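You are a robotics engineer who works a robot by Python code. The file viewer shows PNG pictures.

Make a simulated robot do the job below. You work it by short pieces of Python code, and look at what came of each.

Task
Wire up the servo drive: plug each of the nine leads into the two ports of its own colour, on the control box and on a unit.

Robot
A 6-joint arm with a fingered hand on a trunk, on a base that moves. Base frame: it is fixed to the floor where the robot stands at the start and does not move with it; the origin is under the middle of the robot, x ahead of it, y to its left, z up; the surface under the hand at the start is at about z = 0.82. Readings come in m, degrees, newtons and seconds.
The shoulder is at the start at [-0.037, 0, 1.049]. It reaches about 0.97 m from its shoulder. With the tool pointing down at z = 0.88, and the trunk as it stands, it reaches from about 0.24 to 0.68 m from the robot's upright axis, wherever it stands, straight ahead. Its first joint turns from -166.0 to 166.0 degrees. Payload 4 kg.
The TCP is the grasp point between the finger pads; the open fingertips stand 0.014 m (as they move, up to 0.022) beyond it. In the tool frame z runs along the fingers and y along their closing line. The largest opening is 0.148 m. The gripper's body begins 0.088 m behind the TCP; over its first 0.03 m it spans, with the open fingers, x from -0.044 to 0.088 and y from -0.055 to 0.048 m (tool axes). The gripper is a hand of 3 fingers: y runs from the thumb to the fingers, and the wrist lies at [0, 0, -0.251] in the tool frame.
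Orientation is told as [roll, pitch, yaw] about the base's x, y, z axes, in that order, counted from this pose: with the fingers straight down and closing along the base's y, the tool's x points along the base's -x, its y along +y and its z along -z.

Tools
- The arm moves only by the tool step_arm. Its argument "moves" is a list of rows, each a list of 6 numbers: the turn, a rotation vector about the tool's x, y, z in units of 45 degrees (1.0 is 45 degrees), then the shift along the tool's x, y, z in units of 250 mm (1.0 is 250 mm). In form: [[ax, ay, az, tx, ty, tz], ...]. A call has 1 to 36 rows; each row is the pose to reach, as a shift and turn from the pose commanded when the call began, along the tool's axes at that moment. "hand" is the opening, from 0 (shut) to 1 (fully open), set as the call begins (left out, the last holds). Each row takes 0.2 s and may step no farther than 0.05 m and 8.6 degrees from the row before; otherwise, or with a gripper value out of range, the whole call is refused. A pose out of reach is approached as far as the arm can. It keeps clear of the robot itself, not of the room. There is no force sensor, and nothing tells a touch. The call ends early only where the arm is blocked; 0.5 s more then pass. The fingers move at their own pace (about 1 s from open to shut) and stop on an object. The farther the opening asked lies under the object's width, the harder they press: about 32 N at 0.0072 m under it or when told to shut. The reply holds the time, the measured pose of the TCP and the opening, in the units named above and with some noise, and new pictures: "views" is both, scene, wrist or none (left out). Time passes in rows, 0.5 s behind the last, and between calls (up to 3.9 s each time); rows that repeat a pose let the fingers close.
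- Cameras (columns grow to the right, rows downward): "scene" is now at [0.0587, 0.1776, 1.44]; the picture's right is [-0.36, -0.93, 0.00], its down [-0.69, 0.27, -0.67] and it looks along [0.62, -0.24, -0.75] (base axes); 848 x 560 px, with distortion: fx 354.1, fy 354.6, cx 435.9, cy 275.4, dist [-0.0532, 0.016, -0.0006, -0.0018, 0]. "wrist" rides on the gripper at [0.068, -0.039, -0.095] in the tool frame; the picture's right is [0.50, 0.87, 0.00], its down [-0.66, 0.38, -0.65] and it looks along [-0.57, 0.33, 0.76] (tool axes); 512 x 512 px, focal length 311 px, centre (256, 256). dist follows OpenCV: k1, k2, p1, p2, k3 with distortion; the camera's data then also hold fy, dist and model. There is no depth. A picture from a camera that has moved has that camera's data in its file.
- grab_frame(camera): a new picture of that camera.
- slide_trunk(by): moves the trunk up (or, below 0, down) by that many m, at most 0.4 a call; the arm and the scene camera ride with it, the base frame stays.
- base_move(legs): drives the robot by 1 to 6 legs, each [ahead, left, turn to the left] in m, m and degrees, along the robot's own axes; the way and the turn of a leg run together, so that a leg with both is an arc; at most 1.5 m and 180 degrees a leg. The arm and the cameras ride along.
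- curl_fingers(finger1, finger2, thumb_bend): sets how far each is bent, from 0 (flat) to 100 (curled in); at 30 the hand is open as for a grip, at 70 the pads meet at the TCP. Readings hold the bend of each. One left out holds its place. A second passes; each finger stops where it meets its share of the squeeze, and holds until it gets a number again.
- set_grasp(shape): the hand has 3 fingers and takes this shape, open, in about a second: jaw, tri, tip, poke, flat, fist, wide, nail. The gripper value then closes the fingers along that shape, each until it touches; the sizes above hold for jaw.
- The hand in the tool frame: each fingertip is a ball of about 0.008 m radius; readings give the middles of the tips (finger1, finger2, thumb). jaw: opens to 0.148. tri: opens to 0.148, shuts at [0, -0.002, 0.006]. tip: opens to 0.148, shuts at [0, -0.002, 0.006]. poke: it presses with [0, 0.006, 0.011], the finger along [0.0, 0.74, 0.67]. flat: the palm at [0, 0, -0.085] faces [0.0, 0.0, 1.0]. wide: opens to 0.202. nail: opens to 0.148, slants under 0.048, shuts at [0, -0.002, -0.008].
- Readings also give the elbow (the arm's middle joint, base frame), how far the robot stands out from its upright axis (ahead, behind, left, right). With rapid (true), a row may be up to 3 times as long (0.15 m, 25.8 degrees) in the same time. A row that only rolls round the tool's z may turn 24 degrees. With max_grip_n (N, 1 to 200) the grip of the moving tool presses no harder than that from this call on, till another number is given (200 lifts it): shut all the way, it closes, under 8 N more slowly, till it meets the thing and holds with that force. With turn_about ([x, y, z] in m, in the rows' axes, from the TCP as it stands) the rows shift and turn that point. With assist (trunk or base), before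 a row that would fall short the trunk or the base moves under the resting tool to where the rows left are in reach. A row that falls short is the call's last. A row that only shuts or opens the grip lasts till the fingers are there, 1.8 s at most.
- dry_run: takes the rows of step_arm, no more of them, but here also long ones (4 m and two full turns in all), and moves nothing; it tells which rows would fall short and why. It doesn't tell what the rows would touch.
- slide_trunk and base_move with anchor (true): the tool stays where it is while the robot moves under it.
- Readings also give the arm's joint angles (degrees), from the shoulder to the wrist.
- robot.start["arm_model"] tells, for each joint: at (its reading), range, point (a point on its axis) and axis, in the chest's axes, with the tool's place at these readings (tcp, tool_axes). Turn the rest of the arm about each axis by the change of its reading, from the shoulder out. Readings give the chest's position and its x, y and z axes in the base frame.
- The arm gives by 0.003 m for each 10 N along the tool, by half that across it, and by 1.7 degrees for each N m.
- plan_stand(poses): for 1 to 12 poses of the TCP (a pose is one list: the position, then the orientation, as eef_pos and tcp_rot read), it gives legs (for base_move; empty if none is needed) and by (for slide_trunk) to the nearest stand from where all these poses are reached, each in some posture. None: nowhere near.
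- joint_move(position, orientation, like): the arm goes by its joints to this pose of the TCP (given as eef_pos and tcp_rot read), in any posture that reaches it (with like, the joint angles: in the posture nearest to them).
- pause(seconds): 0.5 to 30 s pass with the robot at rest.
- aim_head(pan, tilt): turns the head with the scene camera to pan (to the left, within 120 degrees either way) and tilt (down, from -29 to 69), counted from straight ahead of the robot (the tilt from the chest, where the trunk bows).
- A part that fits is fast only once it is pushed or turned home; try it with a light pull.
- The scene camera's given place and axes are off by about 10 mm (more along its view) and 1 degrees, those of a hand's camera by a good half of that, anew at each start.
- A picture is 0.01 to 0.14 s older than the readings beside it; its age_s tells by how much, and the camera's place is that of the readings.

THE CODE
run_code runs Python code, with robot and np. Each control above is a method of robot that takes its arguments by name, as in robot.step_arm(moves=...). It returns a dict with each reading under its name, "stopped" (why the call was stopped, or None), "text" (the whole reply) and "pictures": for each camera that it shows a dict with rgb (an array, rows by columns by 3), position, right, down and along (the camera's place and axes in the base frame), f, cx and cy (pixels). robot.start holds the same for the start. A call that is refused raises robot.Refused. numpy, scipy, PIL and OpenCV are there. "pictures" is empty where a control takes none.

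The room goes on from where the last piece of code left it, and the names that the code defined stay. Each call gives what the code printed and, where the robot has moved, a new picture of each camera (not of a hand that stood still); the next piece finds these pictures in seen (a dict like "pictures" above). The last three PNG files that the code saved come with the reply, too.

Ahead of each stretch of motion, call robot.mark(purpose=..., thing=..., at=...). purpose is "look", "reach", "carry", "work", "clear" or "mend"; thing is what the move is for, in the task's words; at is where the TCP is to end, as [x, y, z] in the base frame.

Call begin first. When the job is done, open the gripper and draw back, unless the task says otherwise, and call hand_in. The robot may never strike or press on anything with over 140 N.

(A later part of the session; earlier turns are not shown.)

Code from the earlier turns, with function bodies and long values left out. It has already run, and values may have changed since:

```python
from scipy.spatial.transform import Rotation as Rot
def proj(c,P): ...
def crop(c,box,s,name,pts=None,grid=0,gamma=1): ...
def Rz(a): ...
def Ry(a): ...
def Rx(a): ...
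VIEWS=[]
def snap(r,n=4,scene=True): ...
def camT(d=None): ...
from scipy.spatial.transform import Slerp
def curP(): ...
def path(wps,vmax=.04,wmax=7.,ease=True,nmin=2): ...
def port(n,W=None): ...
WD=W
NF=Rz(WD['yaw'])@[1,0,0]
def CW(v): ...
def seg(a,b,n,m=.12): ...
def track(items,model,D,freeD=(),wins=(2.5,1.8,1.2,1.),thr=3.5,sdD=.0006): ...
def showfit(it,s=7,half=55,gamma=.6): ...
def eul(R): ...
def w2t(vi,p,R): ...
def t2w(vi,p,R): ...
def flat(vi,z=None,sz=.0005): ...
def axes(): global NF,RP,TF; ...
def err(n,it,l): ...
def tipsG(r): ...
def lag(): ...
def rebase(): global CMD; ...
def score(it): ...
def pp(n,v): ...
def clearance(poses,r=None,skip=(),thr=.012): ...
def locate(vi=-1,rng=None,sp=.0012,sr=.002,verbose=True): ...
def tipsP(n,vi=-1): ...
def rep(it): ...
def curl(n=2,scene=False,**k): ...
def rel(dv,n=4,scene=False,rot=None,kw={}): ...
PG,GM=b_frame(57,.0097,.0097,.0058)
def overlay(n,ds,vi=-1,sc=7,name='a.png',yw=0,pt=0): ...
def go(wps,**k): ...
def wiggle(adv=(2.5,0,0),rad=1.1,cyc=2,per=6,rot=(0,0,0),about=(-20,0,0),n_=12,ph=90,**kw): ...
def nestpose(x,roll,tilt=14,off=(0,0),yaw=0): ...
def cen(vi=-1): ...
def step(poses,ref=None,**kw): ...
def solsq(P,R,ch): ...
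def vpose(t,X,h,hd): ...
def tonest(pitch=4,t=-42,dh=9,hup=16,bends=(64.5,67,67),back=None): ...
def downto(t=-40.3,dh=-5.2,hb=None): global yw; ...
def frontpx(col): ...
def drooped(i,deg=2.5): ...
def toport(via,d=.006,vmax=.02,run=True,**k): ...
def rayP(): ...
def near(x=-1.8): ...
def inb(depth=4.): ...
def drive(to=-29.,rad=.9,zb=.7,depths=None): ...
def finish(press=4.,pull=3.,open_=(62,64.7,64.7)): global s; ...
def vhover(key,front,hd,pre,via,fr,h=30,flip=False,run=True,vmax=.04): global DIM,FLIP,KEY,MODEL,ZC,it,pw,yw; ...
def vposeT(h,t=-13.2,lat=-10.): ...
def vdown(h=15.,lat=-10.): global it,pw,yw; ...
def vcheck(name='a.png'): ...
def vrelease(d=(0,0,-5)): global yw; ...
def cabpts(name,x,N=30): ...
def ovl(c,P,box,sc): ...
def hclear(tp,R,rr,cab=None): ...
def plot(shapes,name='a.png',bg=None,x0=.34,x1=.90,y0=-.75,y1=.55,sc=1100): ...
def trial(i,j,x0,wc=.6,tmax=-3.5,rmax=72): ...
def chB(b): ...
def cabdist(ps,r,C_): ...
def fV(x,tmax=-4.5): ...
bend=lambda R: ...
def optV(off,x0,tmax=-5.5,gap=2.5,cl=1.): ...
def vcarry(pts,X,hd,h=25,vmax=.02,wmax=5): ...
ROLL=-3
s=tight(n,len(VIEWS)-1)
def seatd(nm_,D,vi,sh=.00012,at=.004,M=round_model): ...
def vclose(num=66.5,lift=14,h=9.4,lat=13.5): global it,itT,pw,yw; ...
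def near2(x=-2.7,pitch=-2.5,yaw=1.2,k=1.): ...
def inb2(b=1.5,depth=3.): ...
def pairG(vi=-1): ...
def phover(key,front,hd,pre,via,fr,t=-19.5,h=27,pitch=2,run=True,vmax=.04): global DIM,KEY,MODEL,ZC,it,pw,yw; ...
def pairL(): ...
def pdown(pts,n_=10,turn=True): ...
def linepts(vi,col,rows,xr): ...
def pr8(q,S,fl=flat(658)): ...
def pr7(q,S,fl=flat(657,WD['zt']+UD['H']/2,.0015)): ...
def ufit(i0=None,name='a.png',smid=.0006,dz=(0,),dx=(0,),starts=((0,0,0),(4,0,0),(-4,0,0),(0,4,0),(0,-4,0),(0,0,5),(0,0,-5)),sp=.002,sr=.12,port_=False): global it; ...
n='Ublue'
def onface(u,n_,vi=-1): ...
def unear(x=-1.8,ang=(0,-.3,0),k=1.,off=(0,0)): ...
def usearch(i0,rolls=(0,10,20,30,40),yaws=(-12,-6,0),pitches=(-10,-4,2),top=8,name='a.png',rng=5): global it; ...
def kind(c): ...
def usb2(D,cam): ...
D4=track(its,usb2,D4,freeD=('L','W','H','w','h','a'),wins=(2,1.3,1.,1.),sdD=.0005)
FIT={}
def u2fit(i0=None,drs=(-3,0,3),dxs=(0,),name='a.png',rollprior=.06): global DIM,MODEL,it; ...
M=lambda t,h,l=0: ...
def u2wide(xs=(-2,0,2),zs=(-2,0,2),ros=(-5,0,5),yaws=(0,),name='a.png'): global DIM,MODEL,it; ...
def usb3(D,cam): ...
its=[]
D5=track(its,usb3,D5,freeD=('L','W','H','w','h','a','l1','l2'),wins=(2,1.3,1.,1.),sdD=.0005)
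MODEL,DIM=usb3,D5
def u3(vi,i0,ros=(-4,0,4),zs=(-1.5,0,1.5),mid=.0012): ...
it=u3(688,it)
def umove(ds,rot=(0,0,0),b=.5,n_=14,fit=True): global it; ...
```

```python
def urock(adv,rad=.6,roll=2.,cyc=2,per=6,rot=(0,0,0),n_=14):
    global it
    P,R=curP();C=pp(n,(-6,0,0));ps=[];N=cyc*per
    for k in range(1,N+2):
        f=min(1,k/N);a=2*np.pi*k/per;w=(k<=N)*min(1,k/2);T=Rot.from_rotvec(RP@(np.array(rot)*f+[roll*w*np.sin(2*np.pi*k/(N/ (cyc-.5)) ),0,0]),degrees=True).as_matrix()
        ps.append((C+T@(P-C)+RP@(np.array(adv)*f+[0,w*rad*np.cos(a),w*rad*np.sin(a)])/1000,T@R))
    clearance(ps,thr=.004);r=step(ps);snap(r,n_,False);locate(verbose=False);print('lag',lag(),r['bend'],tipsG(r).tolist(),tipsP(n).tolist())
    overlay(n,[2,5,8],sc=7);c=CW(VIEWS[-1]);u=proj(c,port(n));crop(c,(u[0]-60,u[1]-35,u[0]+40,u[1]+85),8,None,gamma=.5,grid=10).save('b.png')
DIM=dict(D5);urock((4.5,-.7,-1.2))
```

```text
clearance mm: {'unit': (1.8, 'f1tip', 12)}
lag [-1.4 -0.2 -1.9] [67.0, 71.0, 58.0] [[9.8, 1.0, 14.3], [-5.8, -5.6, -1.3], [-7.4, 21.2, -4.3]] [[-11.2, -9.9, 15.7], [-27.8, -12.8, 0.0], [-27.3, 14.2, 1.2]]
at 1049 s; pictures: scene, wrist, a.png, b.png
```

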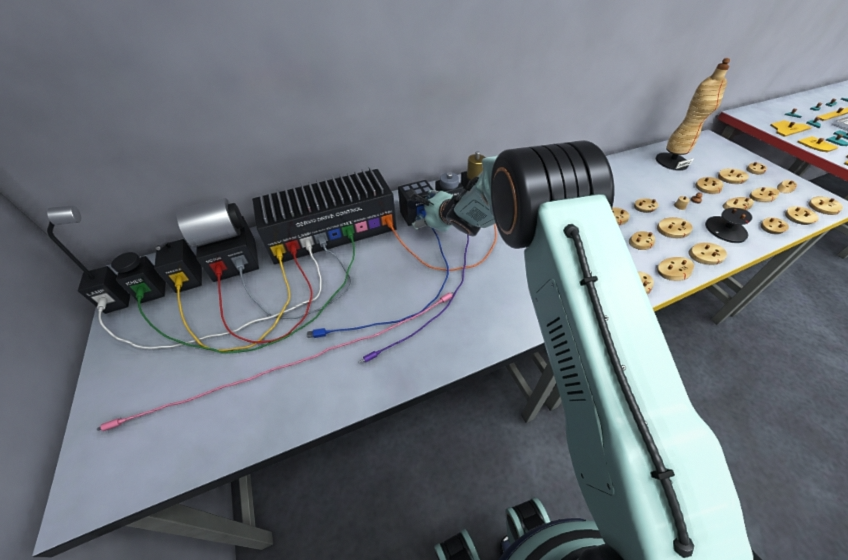

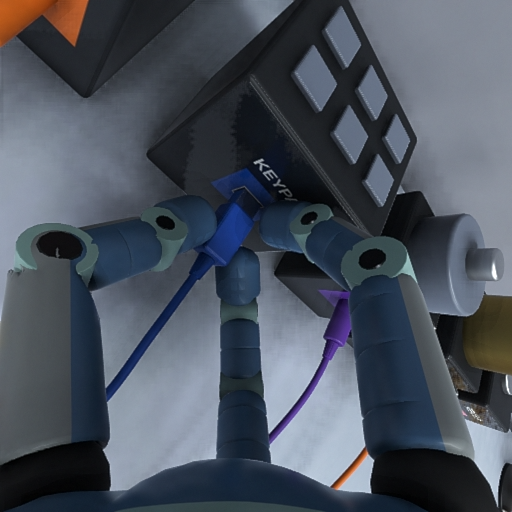

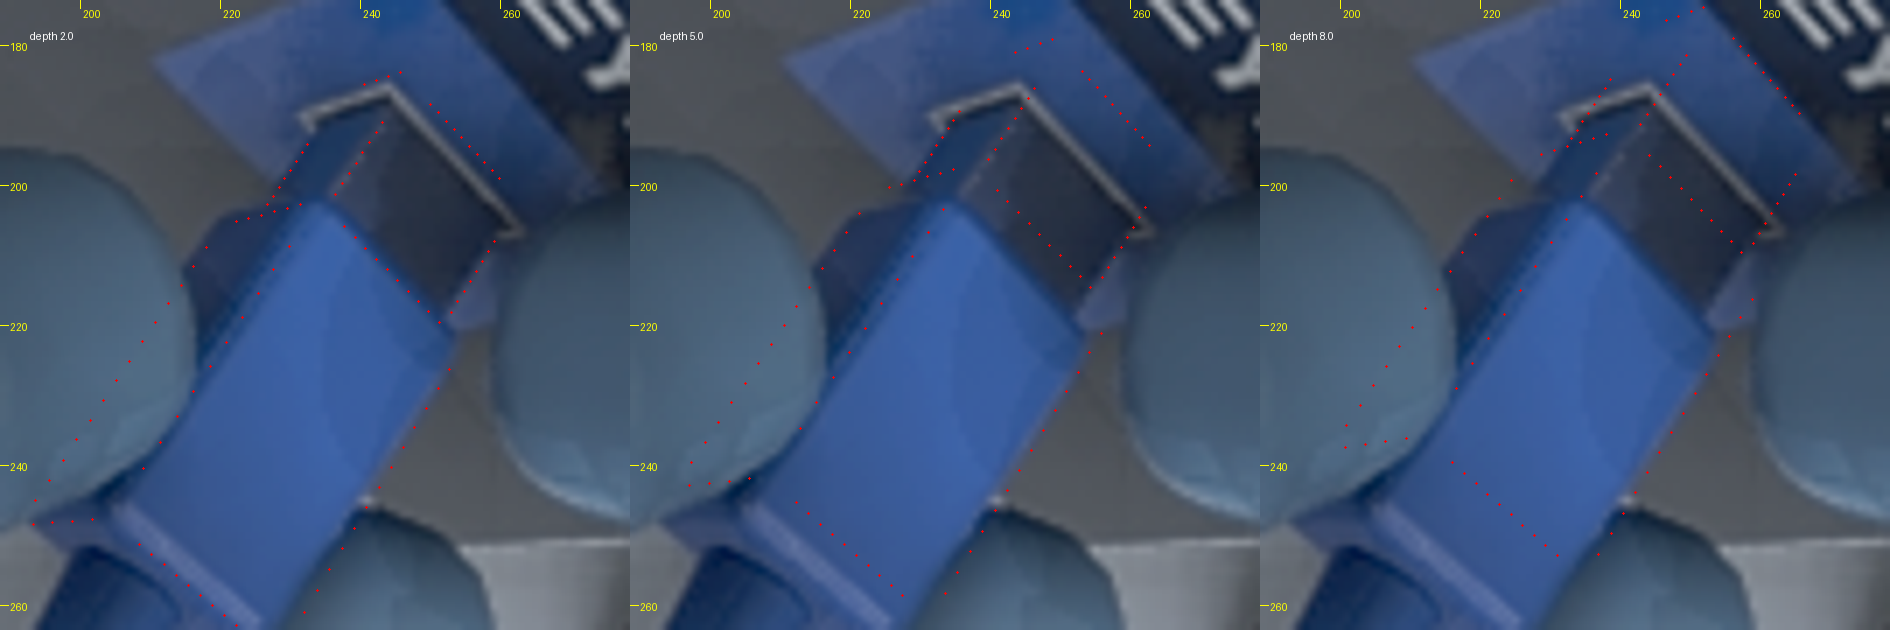

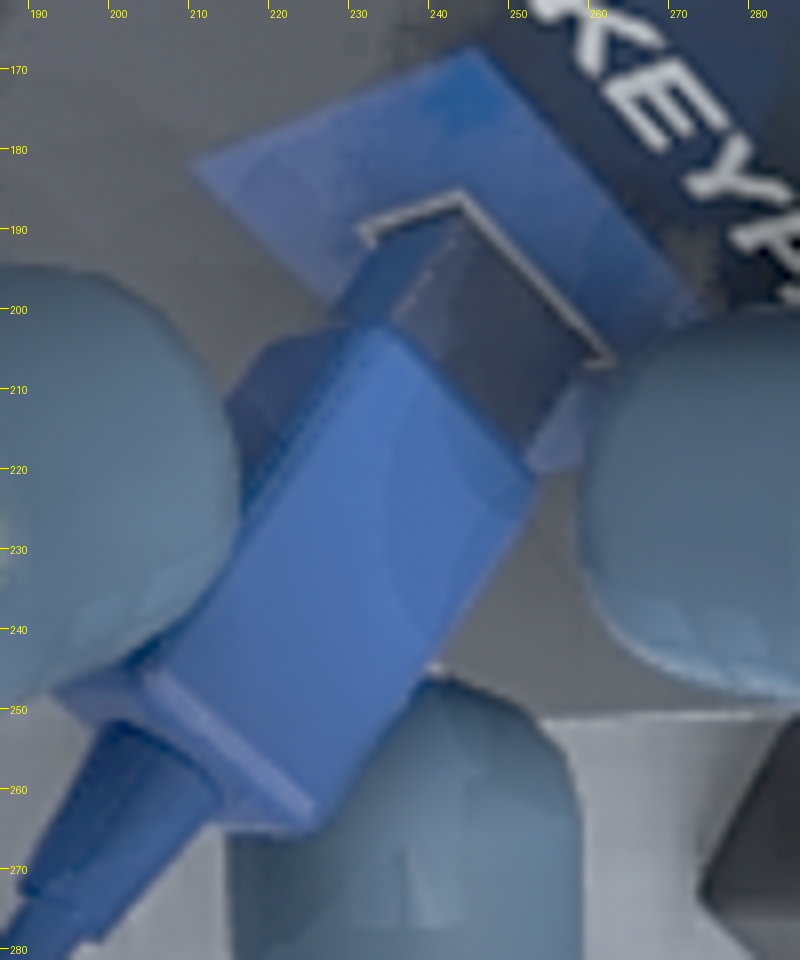

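```python
def urock(adv,rad=.6,roll=2.,cyc=2,per=6,rot=(0,0,0),n_=14,about=None,ds=(2,5,8)):
    P,R=curP();C=pp(n,tuple(tipsP(n)[1:].mean(0)) if about is None else about);ps=[];N=cyc*per
    for k in range(1,N+2):
        f=min(1,k/N);a=2*np.pi*k/per;w=(k<=N)*min(1,k/2);T=Rot.from_rotvec(RP@(np.array(rot)*f+[roll*w*np.sin(2*np.pi*k/N*(cyc-.5)),0,0]),degrees=True).as_matrix()
        ps.append((C+T@(P-C)+RP@(np.array(adv)*f+[0,w*rad*np.cos(a),w*rad*np.sin(a)])/1000,T@R))
    clearance(ps,thr=.004);r=step(ps);snap(r,n_,False);locate(verbose=False);print('lag',lag(),r['bend'],tipsG(r).tolist(),tipsP(n).tolist())
    overlay(n,ds,sc=7);c=CW(VIEWS[-1]);u=proj(c,port(n));crop(c,(u[0]-60,u[1]-35,u[0]+40,u[1]+85),8,None,gamma=.5,grid=10).save('b.png')
urock((5.2,-.3,0),rad=.7,roll=1.5,rot=(0,-7,0),ds=(4,6,8))
```

```text
clearance mm: {'unit': (-0.0, 'f1tip', 12)}
lag [-1.3  0.2 -0.9] [67.0, 71.0, 58.0] [[9.8, 1.0, 14.3], [-5.6, -4.1, -2.6], [-7.4, 21.2, -4.3]] [[-7.9, -9.9, 18.5], [-22.1, -11.1, -0.1], [-22.1, 14.2, 2.1]]
at 1051 s; pictures: scene, wrist, a.png, b.png
```

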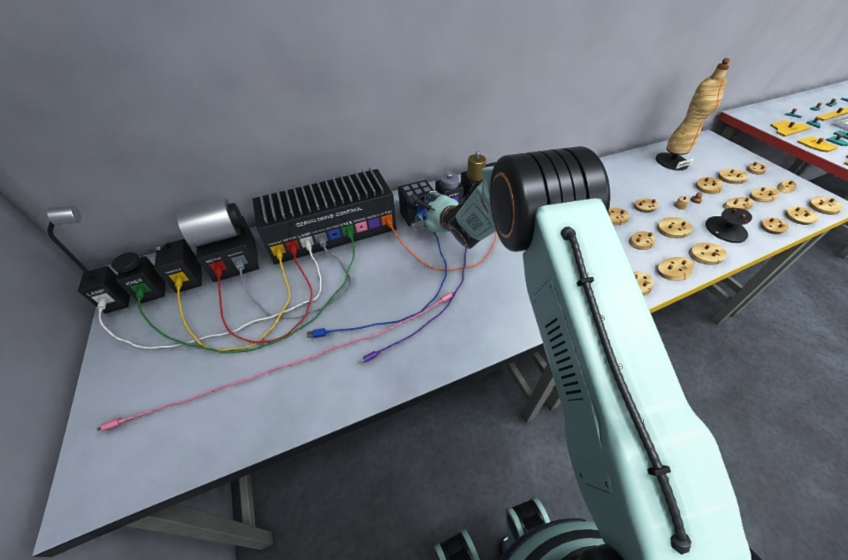

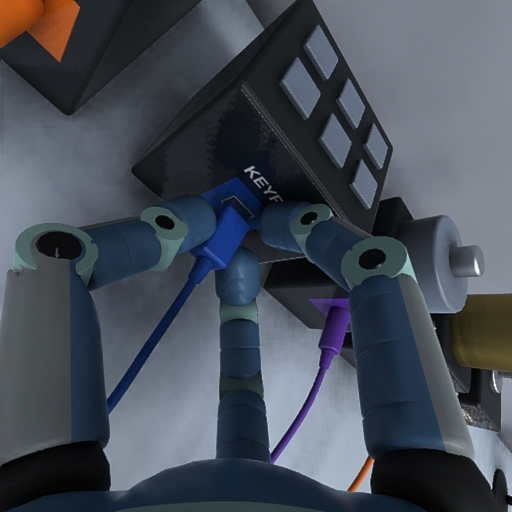

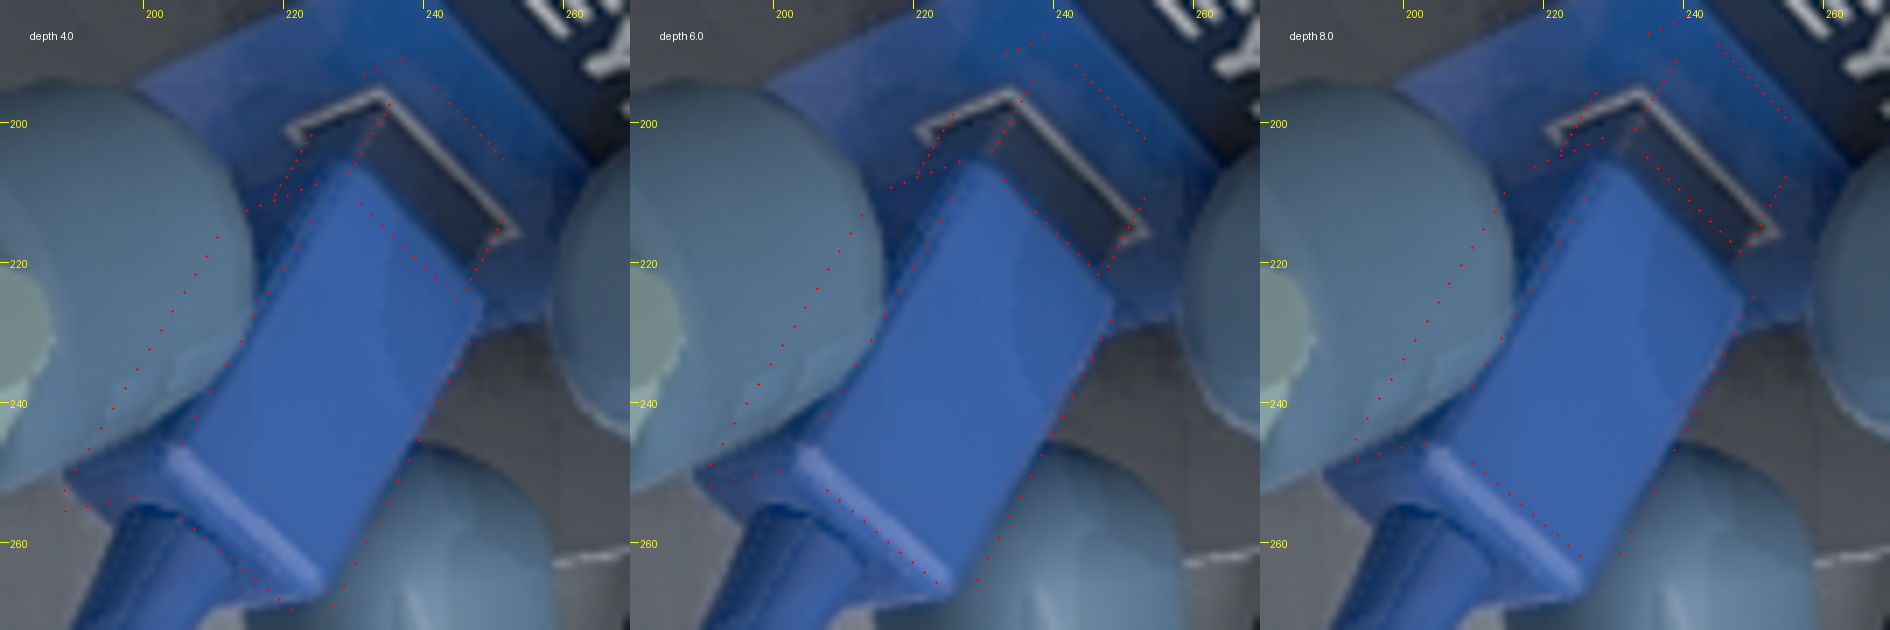

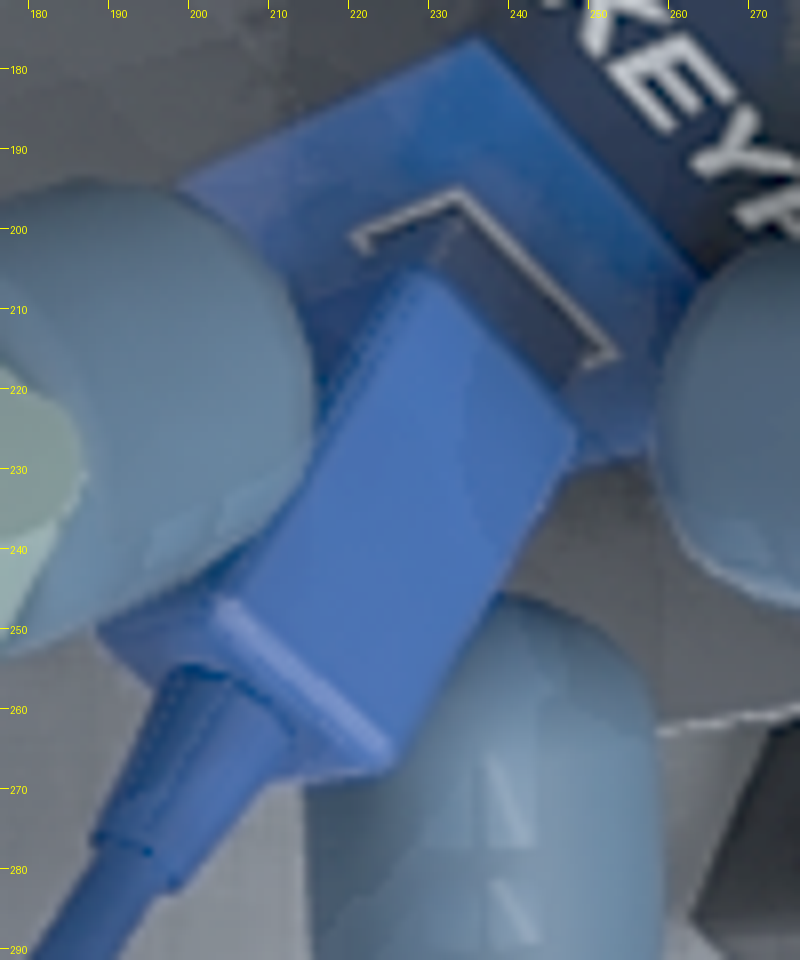

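```python
robot.mark(purpose='reach',thing='blue lead plug',at=[float(v) for v in pp(n,(-43,0,-3))])
curl(finger2=63.6,thumb_bend=58,n=12)
def useat(vi=-1,ds=(4,6,8),nm_=None,name='a.png'):
    global s
    vi%=len(VIEWS);nm_=nm_ or n;B=[]
    for g_ in ds:
      for ya,pt in ((0,0),(0,-3),(-2,0)):
        Q=RP@Rz(ya)@Ry(pt);p,R=w2t(vi,port(nm_)-Q[:,0]*(.0122-g_/1000),Q)
        def pr(q,S,p=p):
            pw_,Rw=t2w(vi,q,S);t=((port(nm_)+NF*.002-pw_)@NF)/(Rw[:,0]@NF)
            return np.r_[(q-p)/.004,Rot.from_matrix(RP.T@Rw).as_rotvec()/[.02,.06,.06],((pw_+Rw[:,0]*t-port(nm_))@RP)[1:]/.0002]
        i=dict(vi=vi,p=p,R=R,prior=pr);track([i],usb2,D5,wins=(3,2,1.3,1));i['sc']=score(i)-.5*np.sum(pr(i['p'],i['R'])[3:]**2);B.append(i)
    B.sort(key=lambda i:-i['sc'])
    for b in B[:3]:
        pw_,Rw=t2w(vi,b['p'],b['R']);b['Rw']=Rw;b['rear']=(pw_-Rw[:,0]*D5['L']-port(nm_))@RP*1000;b['face']=(pw_-port(nm_))@NF*1000
        print(round(b['sc']),np.median(abs(b['e'])).round(2),'front face vs plate %.2f'%b['face'],eul(RP.T@Rw),'rear',b['rear'].round(1))
    s=B[0];global MODEL;M0=MODEL;MODEL=usb2;showfit(s,s=9,half=50,gamma=.55).save(name);MODEL=M0
useat();print(tipsP(n).tolist())
```

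```text
locate 693 {'Ublue': 16, 'Corange': 14, 'Upurple': 13} [1.26 1.3  0.19] [ 0.09  0.02 -0.08] 0.03
bend [67.0, 64.0, 57.0] tips [[9.5, -0.3, 15.4], [-9.9, -15.5, -7.2], [-6.2, 27.6, -9.9]] lag [-0.6  0.2 -1.1]
61 0.18 front face vs plate -6.50 [ 1.1  0.9 -2.1] rear [-31.2   1.4   0.5]
61 0.18 front face vs plate -6.50 [ 1.1  0.9 -2.1] rear [-31.2   1.4   0.5]
56 0.2 front face vs plate -7.27 [ 0.6  5.5 -3.6] rear [-31.8   2.3   3.1]
[[-7.7, -11.3, 19.2], [-26.0, -21.3, -7.0], [-19.2, 21.3, -2.5]]
at 1053 s; pictures: scene, wrist, a.png
```

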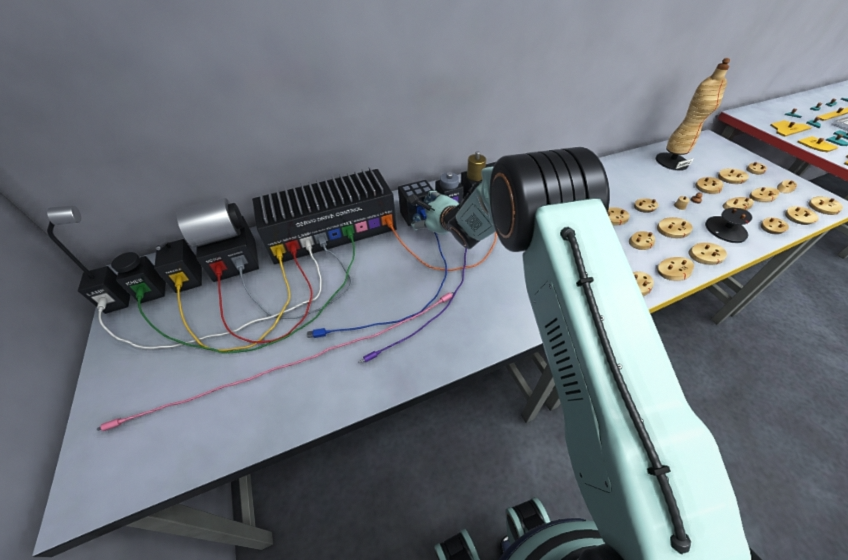

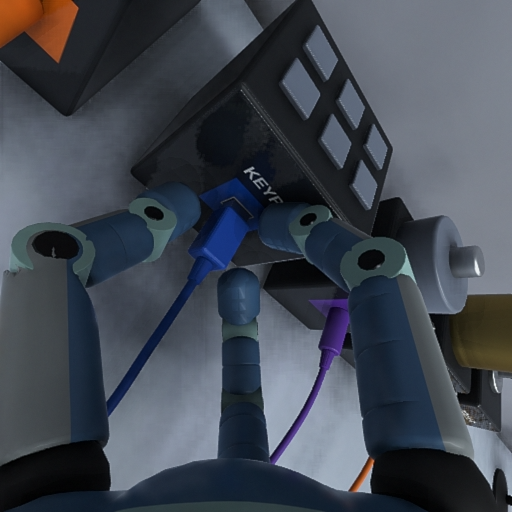

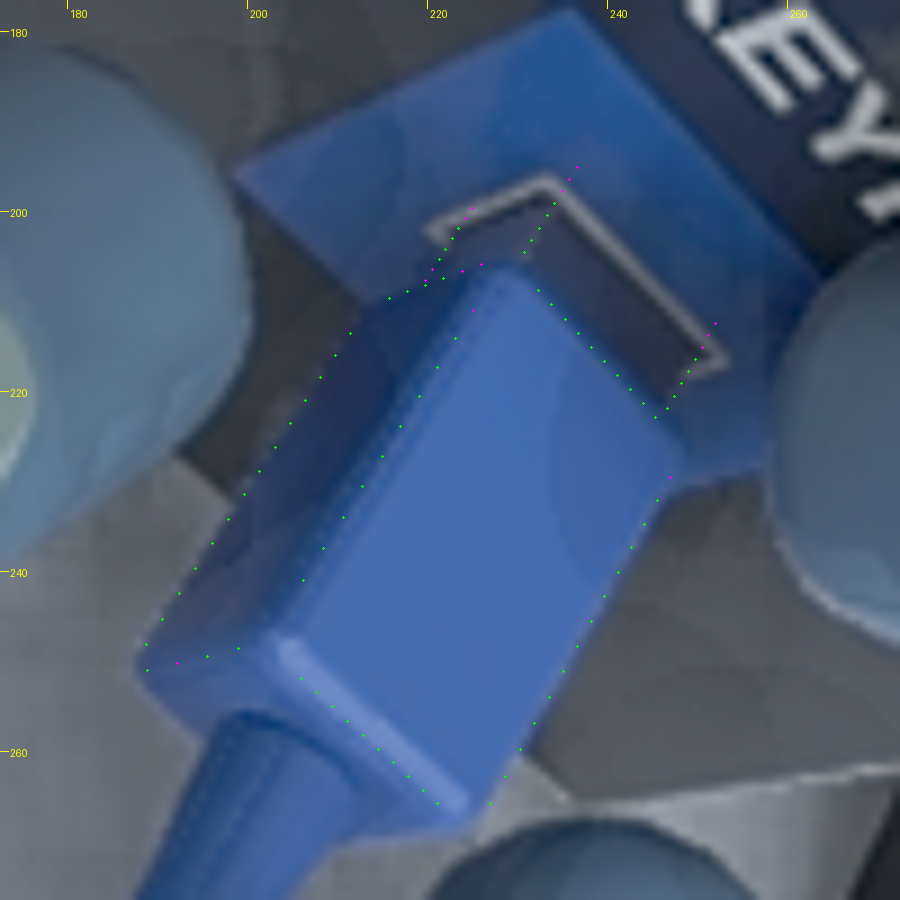

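```python
rebase();P,R=curP();tgt=nestpose(-42.6,ROLL,10,off=(1.8,.5))
Rm=Slerp([0,1],Rot.from_matrix([R,tgt[1]]))(.55).as_matrix()
W=[((P+tgt[0])/2+RP@[-.002,0,.0035],Rm),(tgt[0]+RP@[-.0005,0,.002],tgt[1]),tgt]
ps=path(W,vmax=.007,wmax=5)
rr=dict(VIEWS[-1]['r']);rr['fingertips']=[rr['fingertips'][0],[-.0175,.0098,.006],rr['fingertips'][2]]
for Pk,Rk in ps:
    T=(Pk+(np.array(rr['fingertips'])-PG)@Rk.T-port(n))@RP*1000
    print(T.round(0).tolist(),(np.linalg.norm(np.maximum(0,np.maximum(np.array([-31.2,-6.5,-5.7])-T,T-np.array([-6.5,8.4,6.2]))),axis=1)-8).round(1))
go(W,vmax=.007,wmax=5,n=4,scene=False,usecmd=False,allow=-.002,skip=(n,));print(tipsP(n).tolist())
crop(CW(VIEWS[-1]),(170,150,320,300),6,None,gamma=.55,grid=20).save('b.png')
```

```text
[[-9.0, -11.0, 19.0], [-20.0, -24.0, -4.0], [-21.0, 22.0, -3.0]] [5.8 9.2 5.2]
[[-14.0, -9.0, 20.0], [-24.0, -23.0, -4.0], [-25.0, 22.0, -4.0]] [5.8 8.4 6. ]
[[-21.0, -7.0, 20.0], [-29.0, -22.0, -3.0], [-30.0, 24.0, -5.0]] [6.  7.1 7.3]
[[-28.0, -4.0, 20.0], [-34.0, -20.0, -3.0], [-36.0, 25.0, -7.0]] [6.3 5.9 9.2]
[[-34.0, -1.0, 20.0], [-40.0, -18.0, -3.0], [-41.0, 27.0, -9.0]] [ 5.7  6.4 13. ]
[[-40.0, 1.0, 17.0], [-44.0, -17.0, -5.0], [-46.0, 28.0, -13.0]] [ 6.3  8.4 17.3]
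[[-41.0, 2.0, 15.0], [-45.0, -16.0, -7.0], [-46.0, 28.0, -16.0]] [ 5.4  8.7 18.7]
[[-41.0, 2.0, 14.0], [-44.0, -16.0, -8.0], [-46.0, 28.0, -17.0]] [ 4.3  8.5 18.9]
clearance mm: {'unit': (1.3, 'f1tip', 0), 'table': (10.1, 'thpip', 7)}
8 rows; q min [  9.  54.  79. -29. -56.  65.] max [ 10.  58.  88. -15. -27.  91.] err 0.0
locate 694 {'Ublue': 16, 'Corange': 9, 'Upurple': 16} [1.39 0.95 1.43] [ 0.06  0.05 -0.02] 0.04
miss mm [0.7 0.1 1.2] deg [-0.   0.2 -0.3] lag [0.7 0.1 1.2] bend [67.0, 63.0, 57.0] tips [[10.1, -0.4, 16.5], [-3.1, -17.4, -4.9], [-6.2, 27.6, -9.9]]
[[-39.9, 1.8, 16.4], [-43.7, -16.4, -7.6], [-44.8, 28.2, -15.8]]
at 1055 s; pictures: scene, wrist, b.png
```

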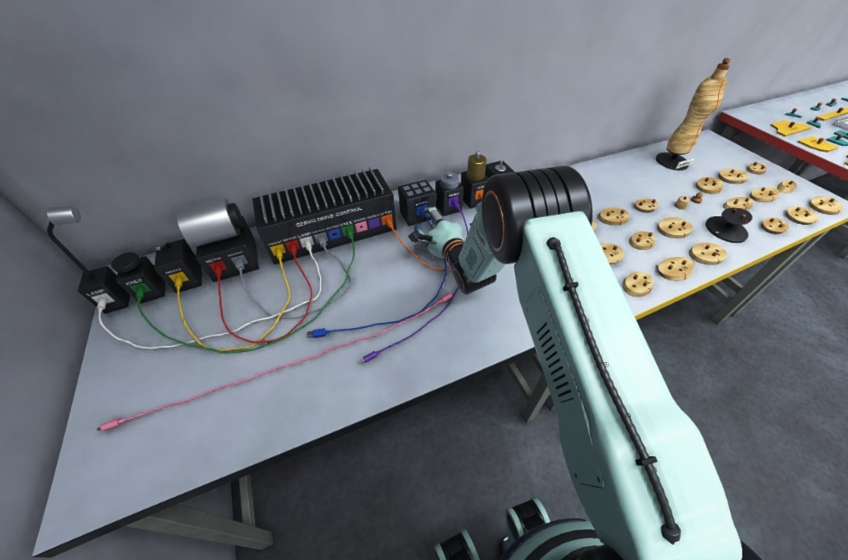

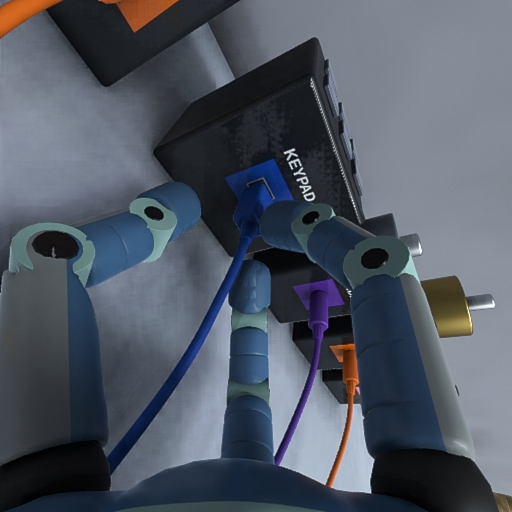

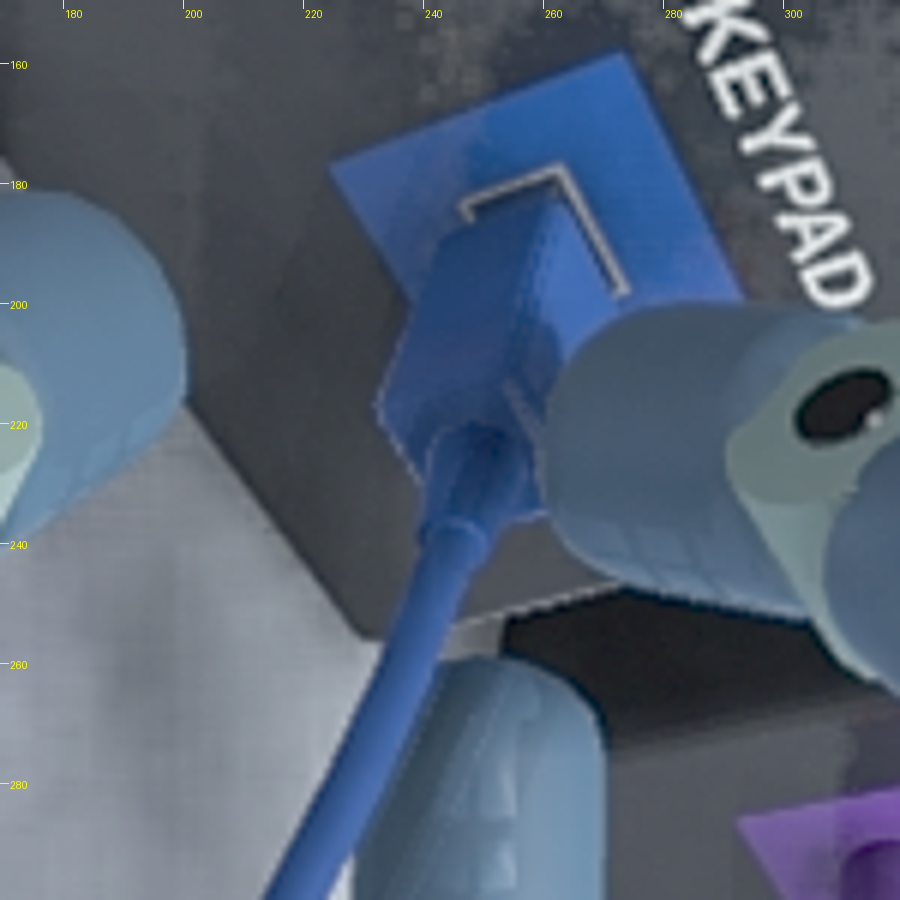

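```python
robot.mark(purpose='work',thing='blue lead plug into its port',at=[float(v) for v in pp(n,(-30,0,-3))])
curl(finger1=70.5,finger2=70.8,thumb_bend=70.8,n=6);print(cen(),tipsP(n).tolist())
MODEL=usb2;drive(to=-26.5,rad=.8,zb=.6,depths=[9,10.5,12.2])
```

```text
locate 695 {'Ublue': 19, 'Corange': 9, 'Upurple': 11} [1.72 0.9  0.42] [ 0.03 -0.03  0.05] 0.05
bend [70.0, 69.0, 69.0] tips [[6.6, 0.0, 10.6], [0.6, -9.4, 0.4], [0.2, 8.5, 1.0]] lag [1.4 0.2 0.9]
[-41.5   1.2   1.6] [[-40.2, 2.0, 9.2], [-41.8, -8.1, -1.9], [-42.5, 9.8, -2.6]]
locate 696 {'Ublue': 17, 'Corange': 9, 'Upurple': 12} [0.79 0.8  0.61] [ 0.06  0.03 -0.04] 0.04
moved [ 7.56 -2.08  0.04] asked [15. -1. -1.] lag [-7.4 -1.1  1. ] tips [[5.5, 1.0, 9.7], [-0.0, -7.5, -1.7], [0.7, 9.7, -1.9]]
ring [-33.6   0.4  -0.4] [71.0, 69.0, 70.0]
at 1059 s; pictures: scene, wrist, a.png
```

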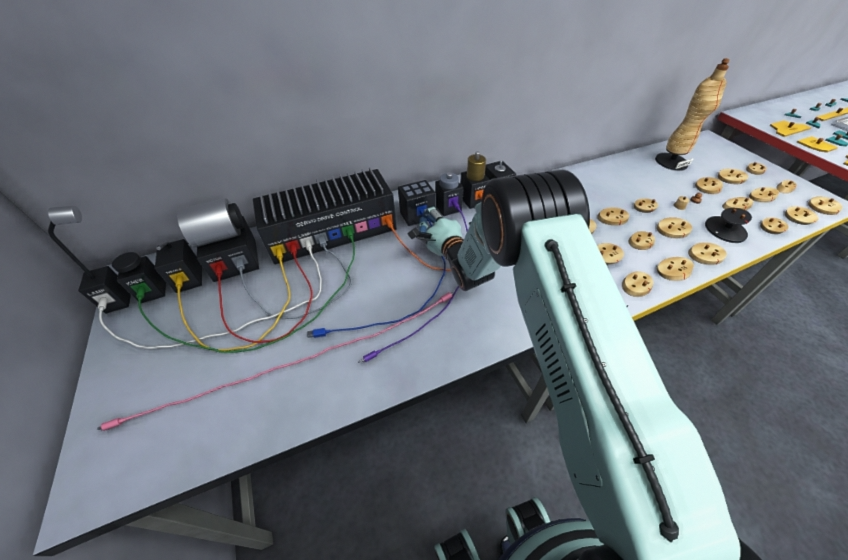

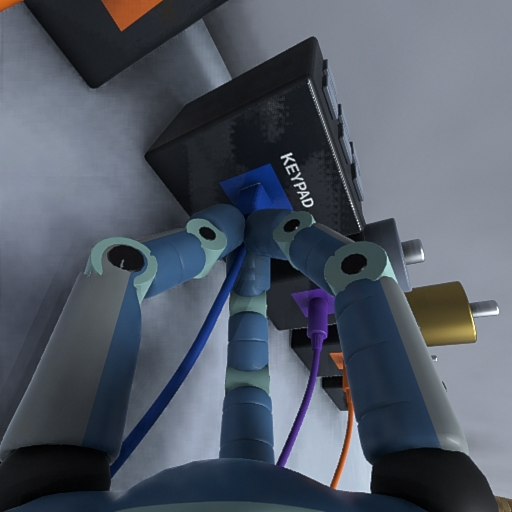

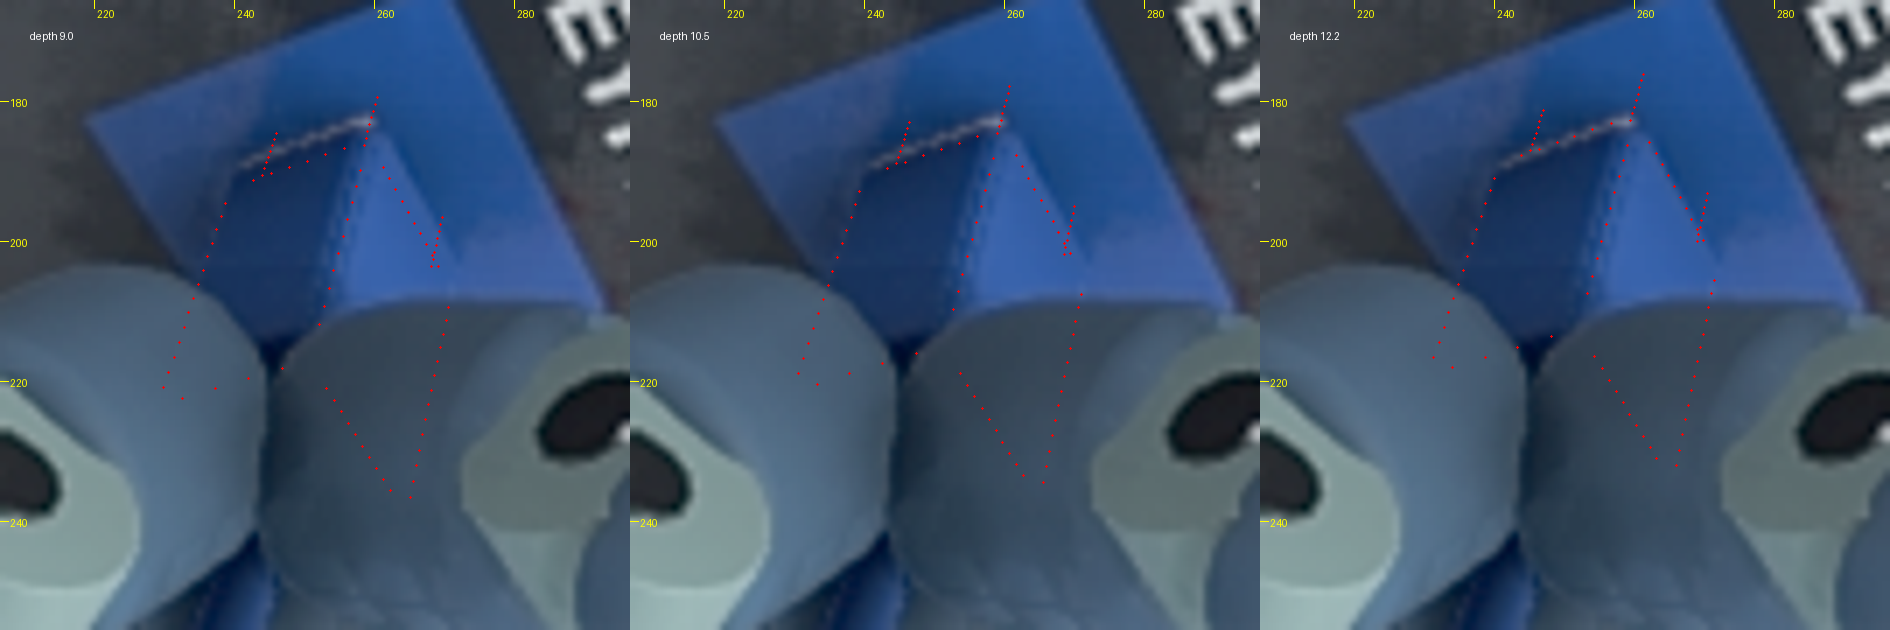

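```python
c=cen();wiggle(adv=(4.5,-c[1]*.5,.5),rad=1.0,cyc=2,about=tuple(c));print(cen());overlay(n,[10.5,11.4,12.2],sc=7)
```

```text
clearance mm: {}
locate 697 {'Ublue': 18, 'Corange': 8, 'Upurple': 12} [ 0.65 -0.33  0.96] [-0.    0.03  0.01] 0.03
bend [71.0, 69.0, 70.0] lag [-11.8  -1.    0. ] tips [[-33.6, -0.3, 8.6], [-33.4, -8.5, -3.9], [-33.3, 8.0, -4.3]] hand [ -3.2 -22.5   1.2]
[-33.4  -0.3   0.1]
at 1062 s; pictures: scene, wrist, a.png
```

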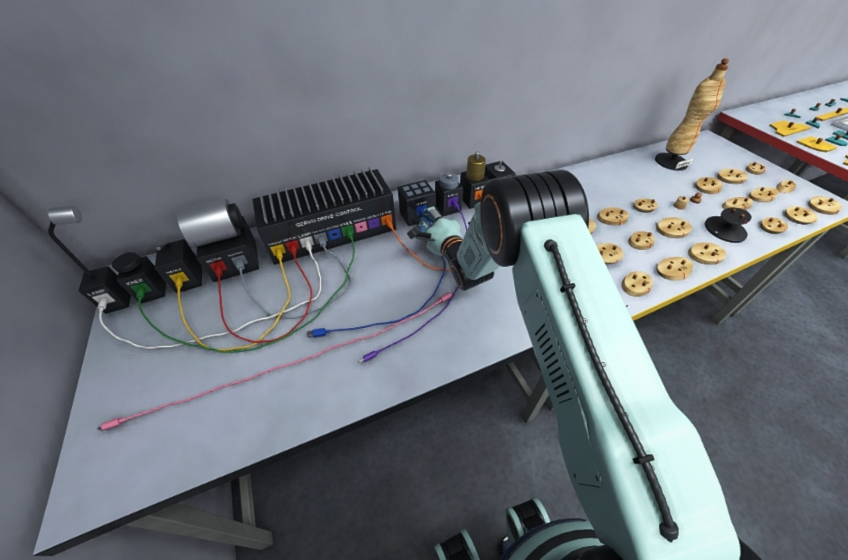

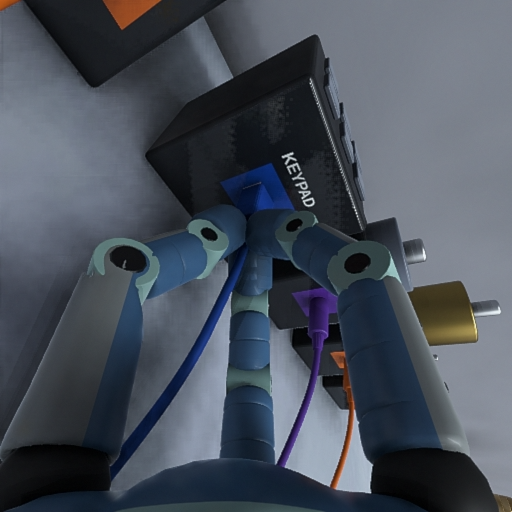

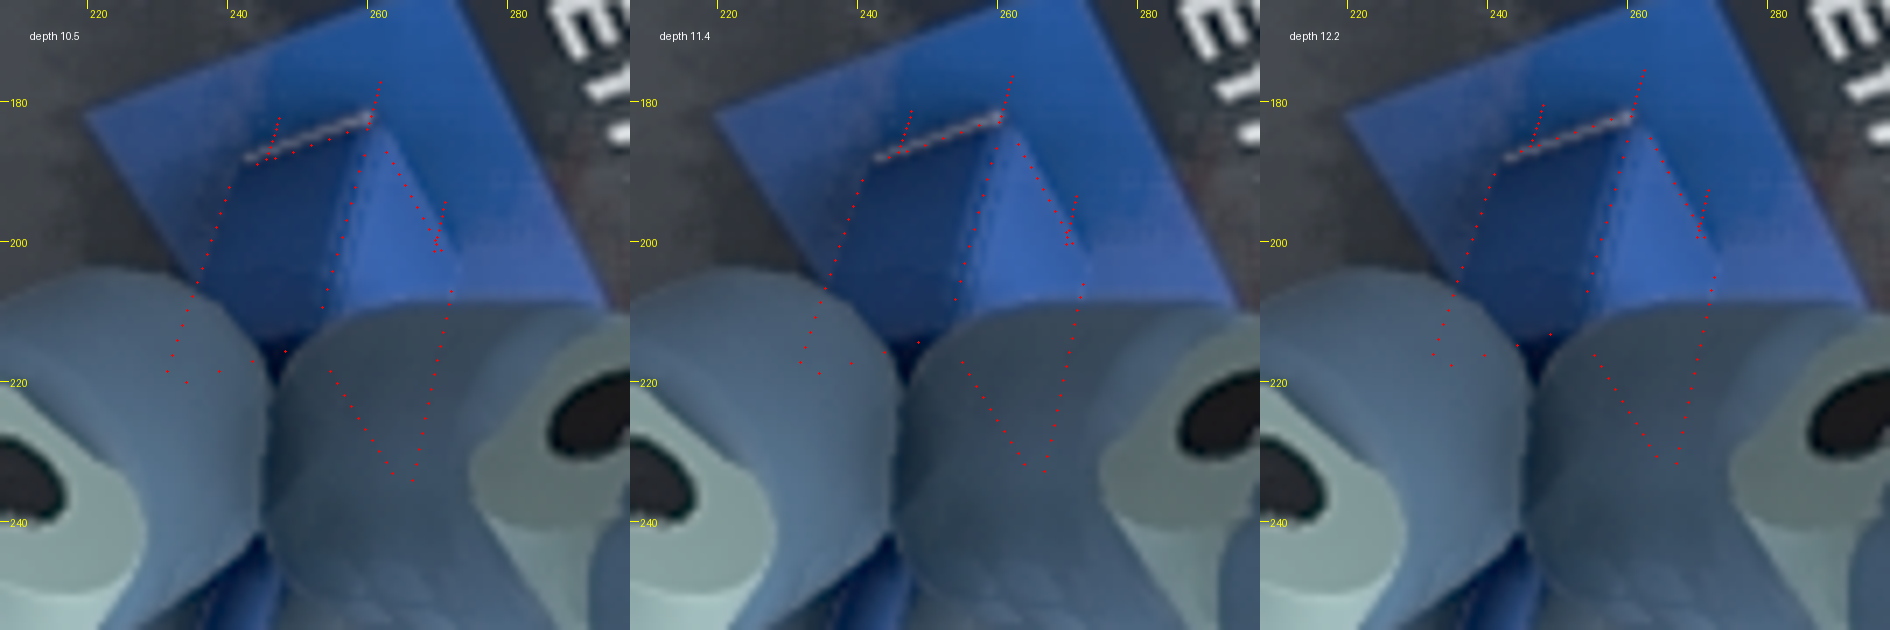

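```python
l=lag();rel([(l[0]*.5,0,0),(l[0]-1.4,0,0),(l[0]-3,0,0)],n=2);print('ring',cen())
curl(finger1=62,finger2=64.7,thumb_bend=64.7,n=16);useat(ds=(10.5,11.5,12.2))
c=CW(VIEWS[-1]);u=proj(c,port(n));crop(c,(u[0]-40,u[1]-30,u[0]+35,u[1]+65),10,None,gamma=.5,grid=10).save('b.png')
```

```text
locate 698 {'Ublue': 17, 'Corange': 8, 'Upurple': 18} [ 2.07 -0.04 -0.08] [ 0.02 -0.01  0.03] 0.05
moved [-2.24  0.75 -0.94] asked [-14.8   0.    0. ] lag [ 0.8 -0.2 -0.9] tips [[13.6, -3.0, 14.0], [2.8, -7.7, 0.3], [-0.1, 8.0, 0.4]]
ring [-33.6  -0.7   2.1]
locate 699 {'Ublue': 13, 'Corange': 9, 'Upurple': 32} [2.1  0.27 0.28] [ 0.06 -0.01  0.02] 0.04
bend [62.0, 64.0, 64.0] tips [[15.6, -0.5, 24.1], [-1.6, -16.4, -3.5], [-1.7, 16.0, -4.0]] lag [-0.2  0.1  0.1]
37 0.13 front face vs plate 0.99 [ 0.9 -2.4  2.4] rear [-23.7  -1.3  -0.9]
37 0.13 front face vs plate 1.00 [ 0.9 -2.4  2.5] rear [-23.6  -1.3  -0.9]
35 0.14 front face vs plate 0.75 [ 0.7 -2.3  2. ] rear [-23.9  -1.1  -0.8]
at 1065 s; pictures: scene, wrist, a.png, b.png
```

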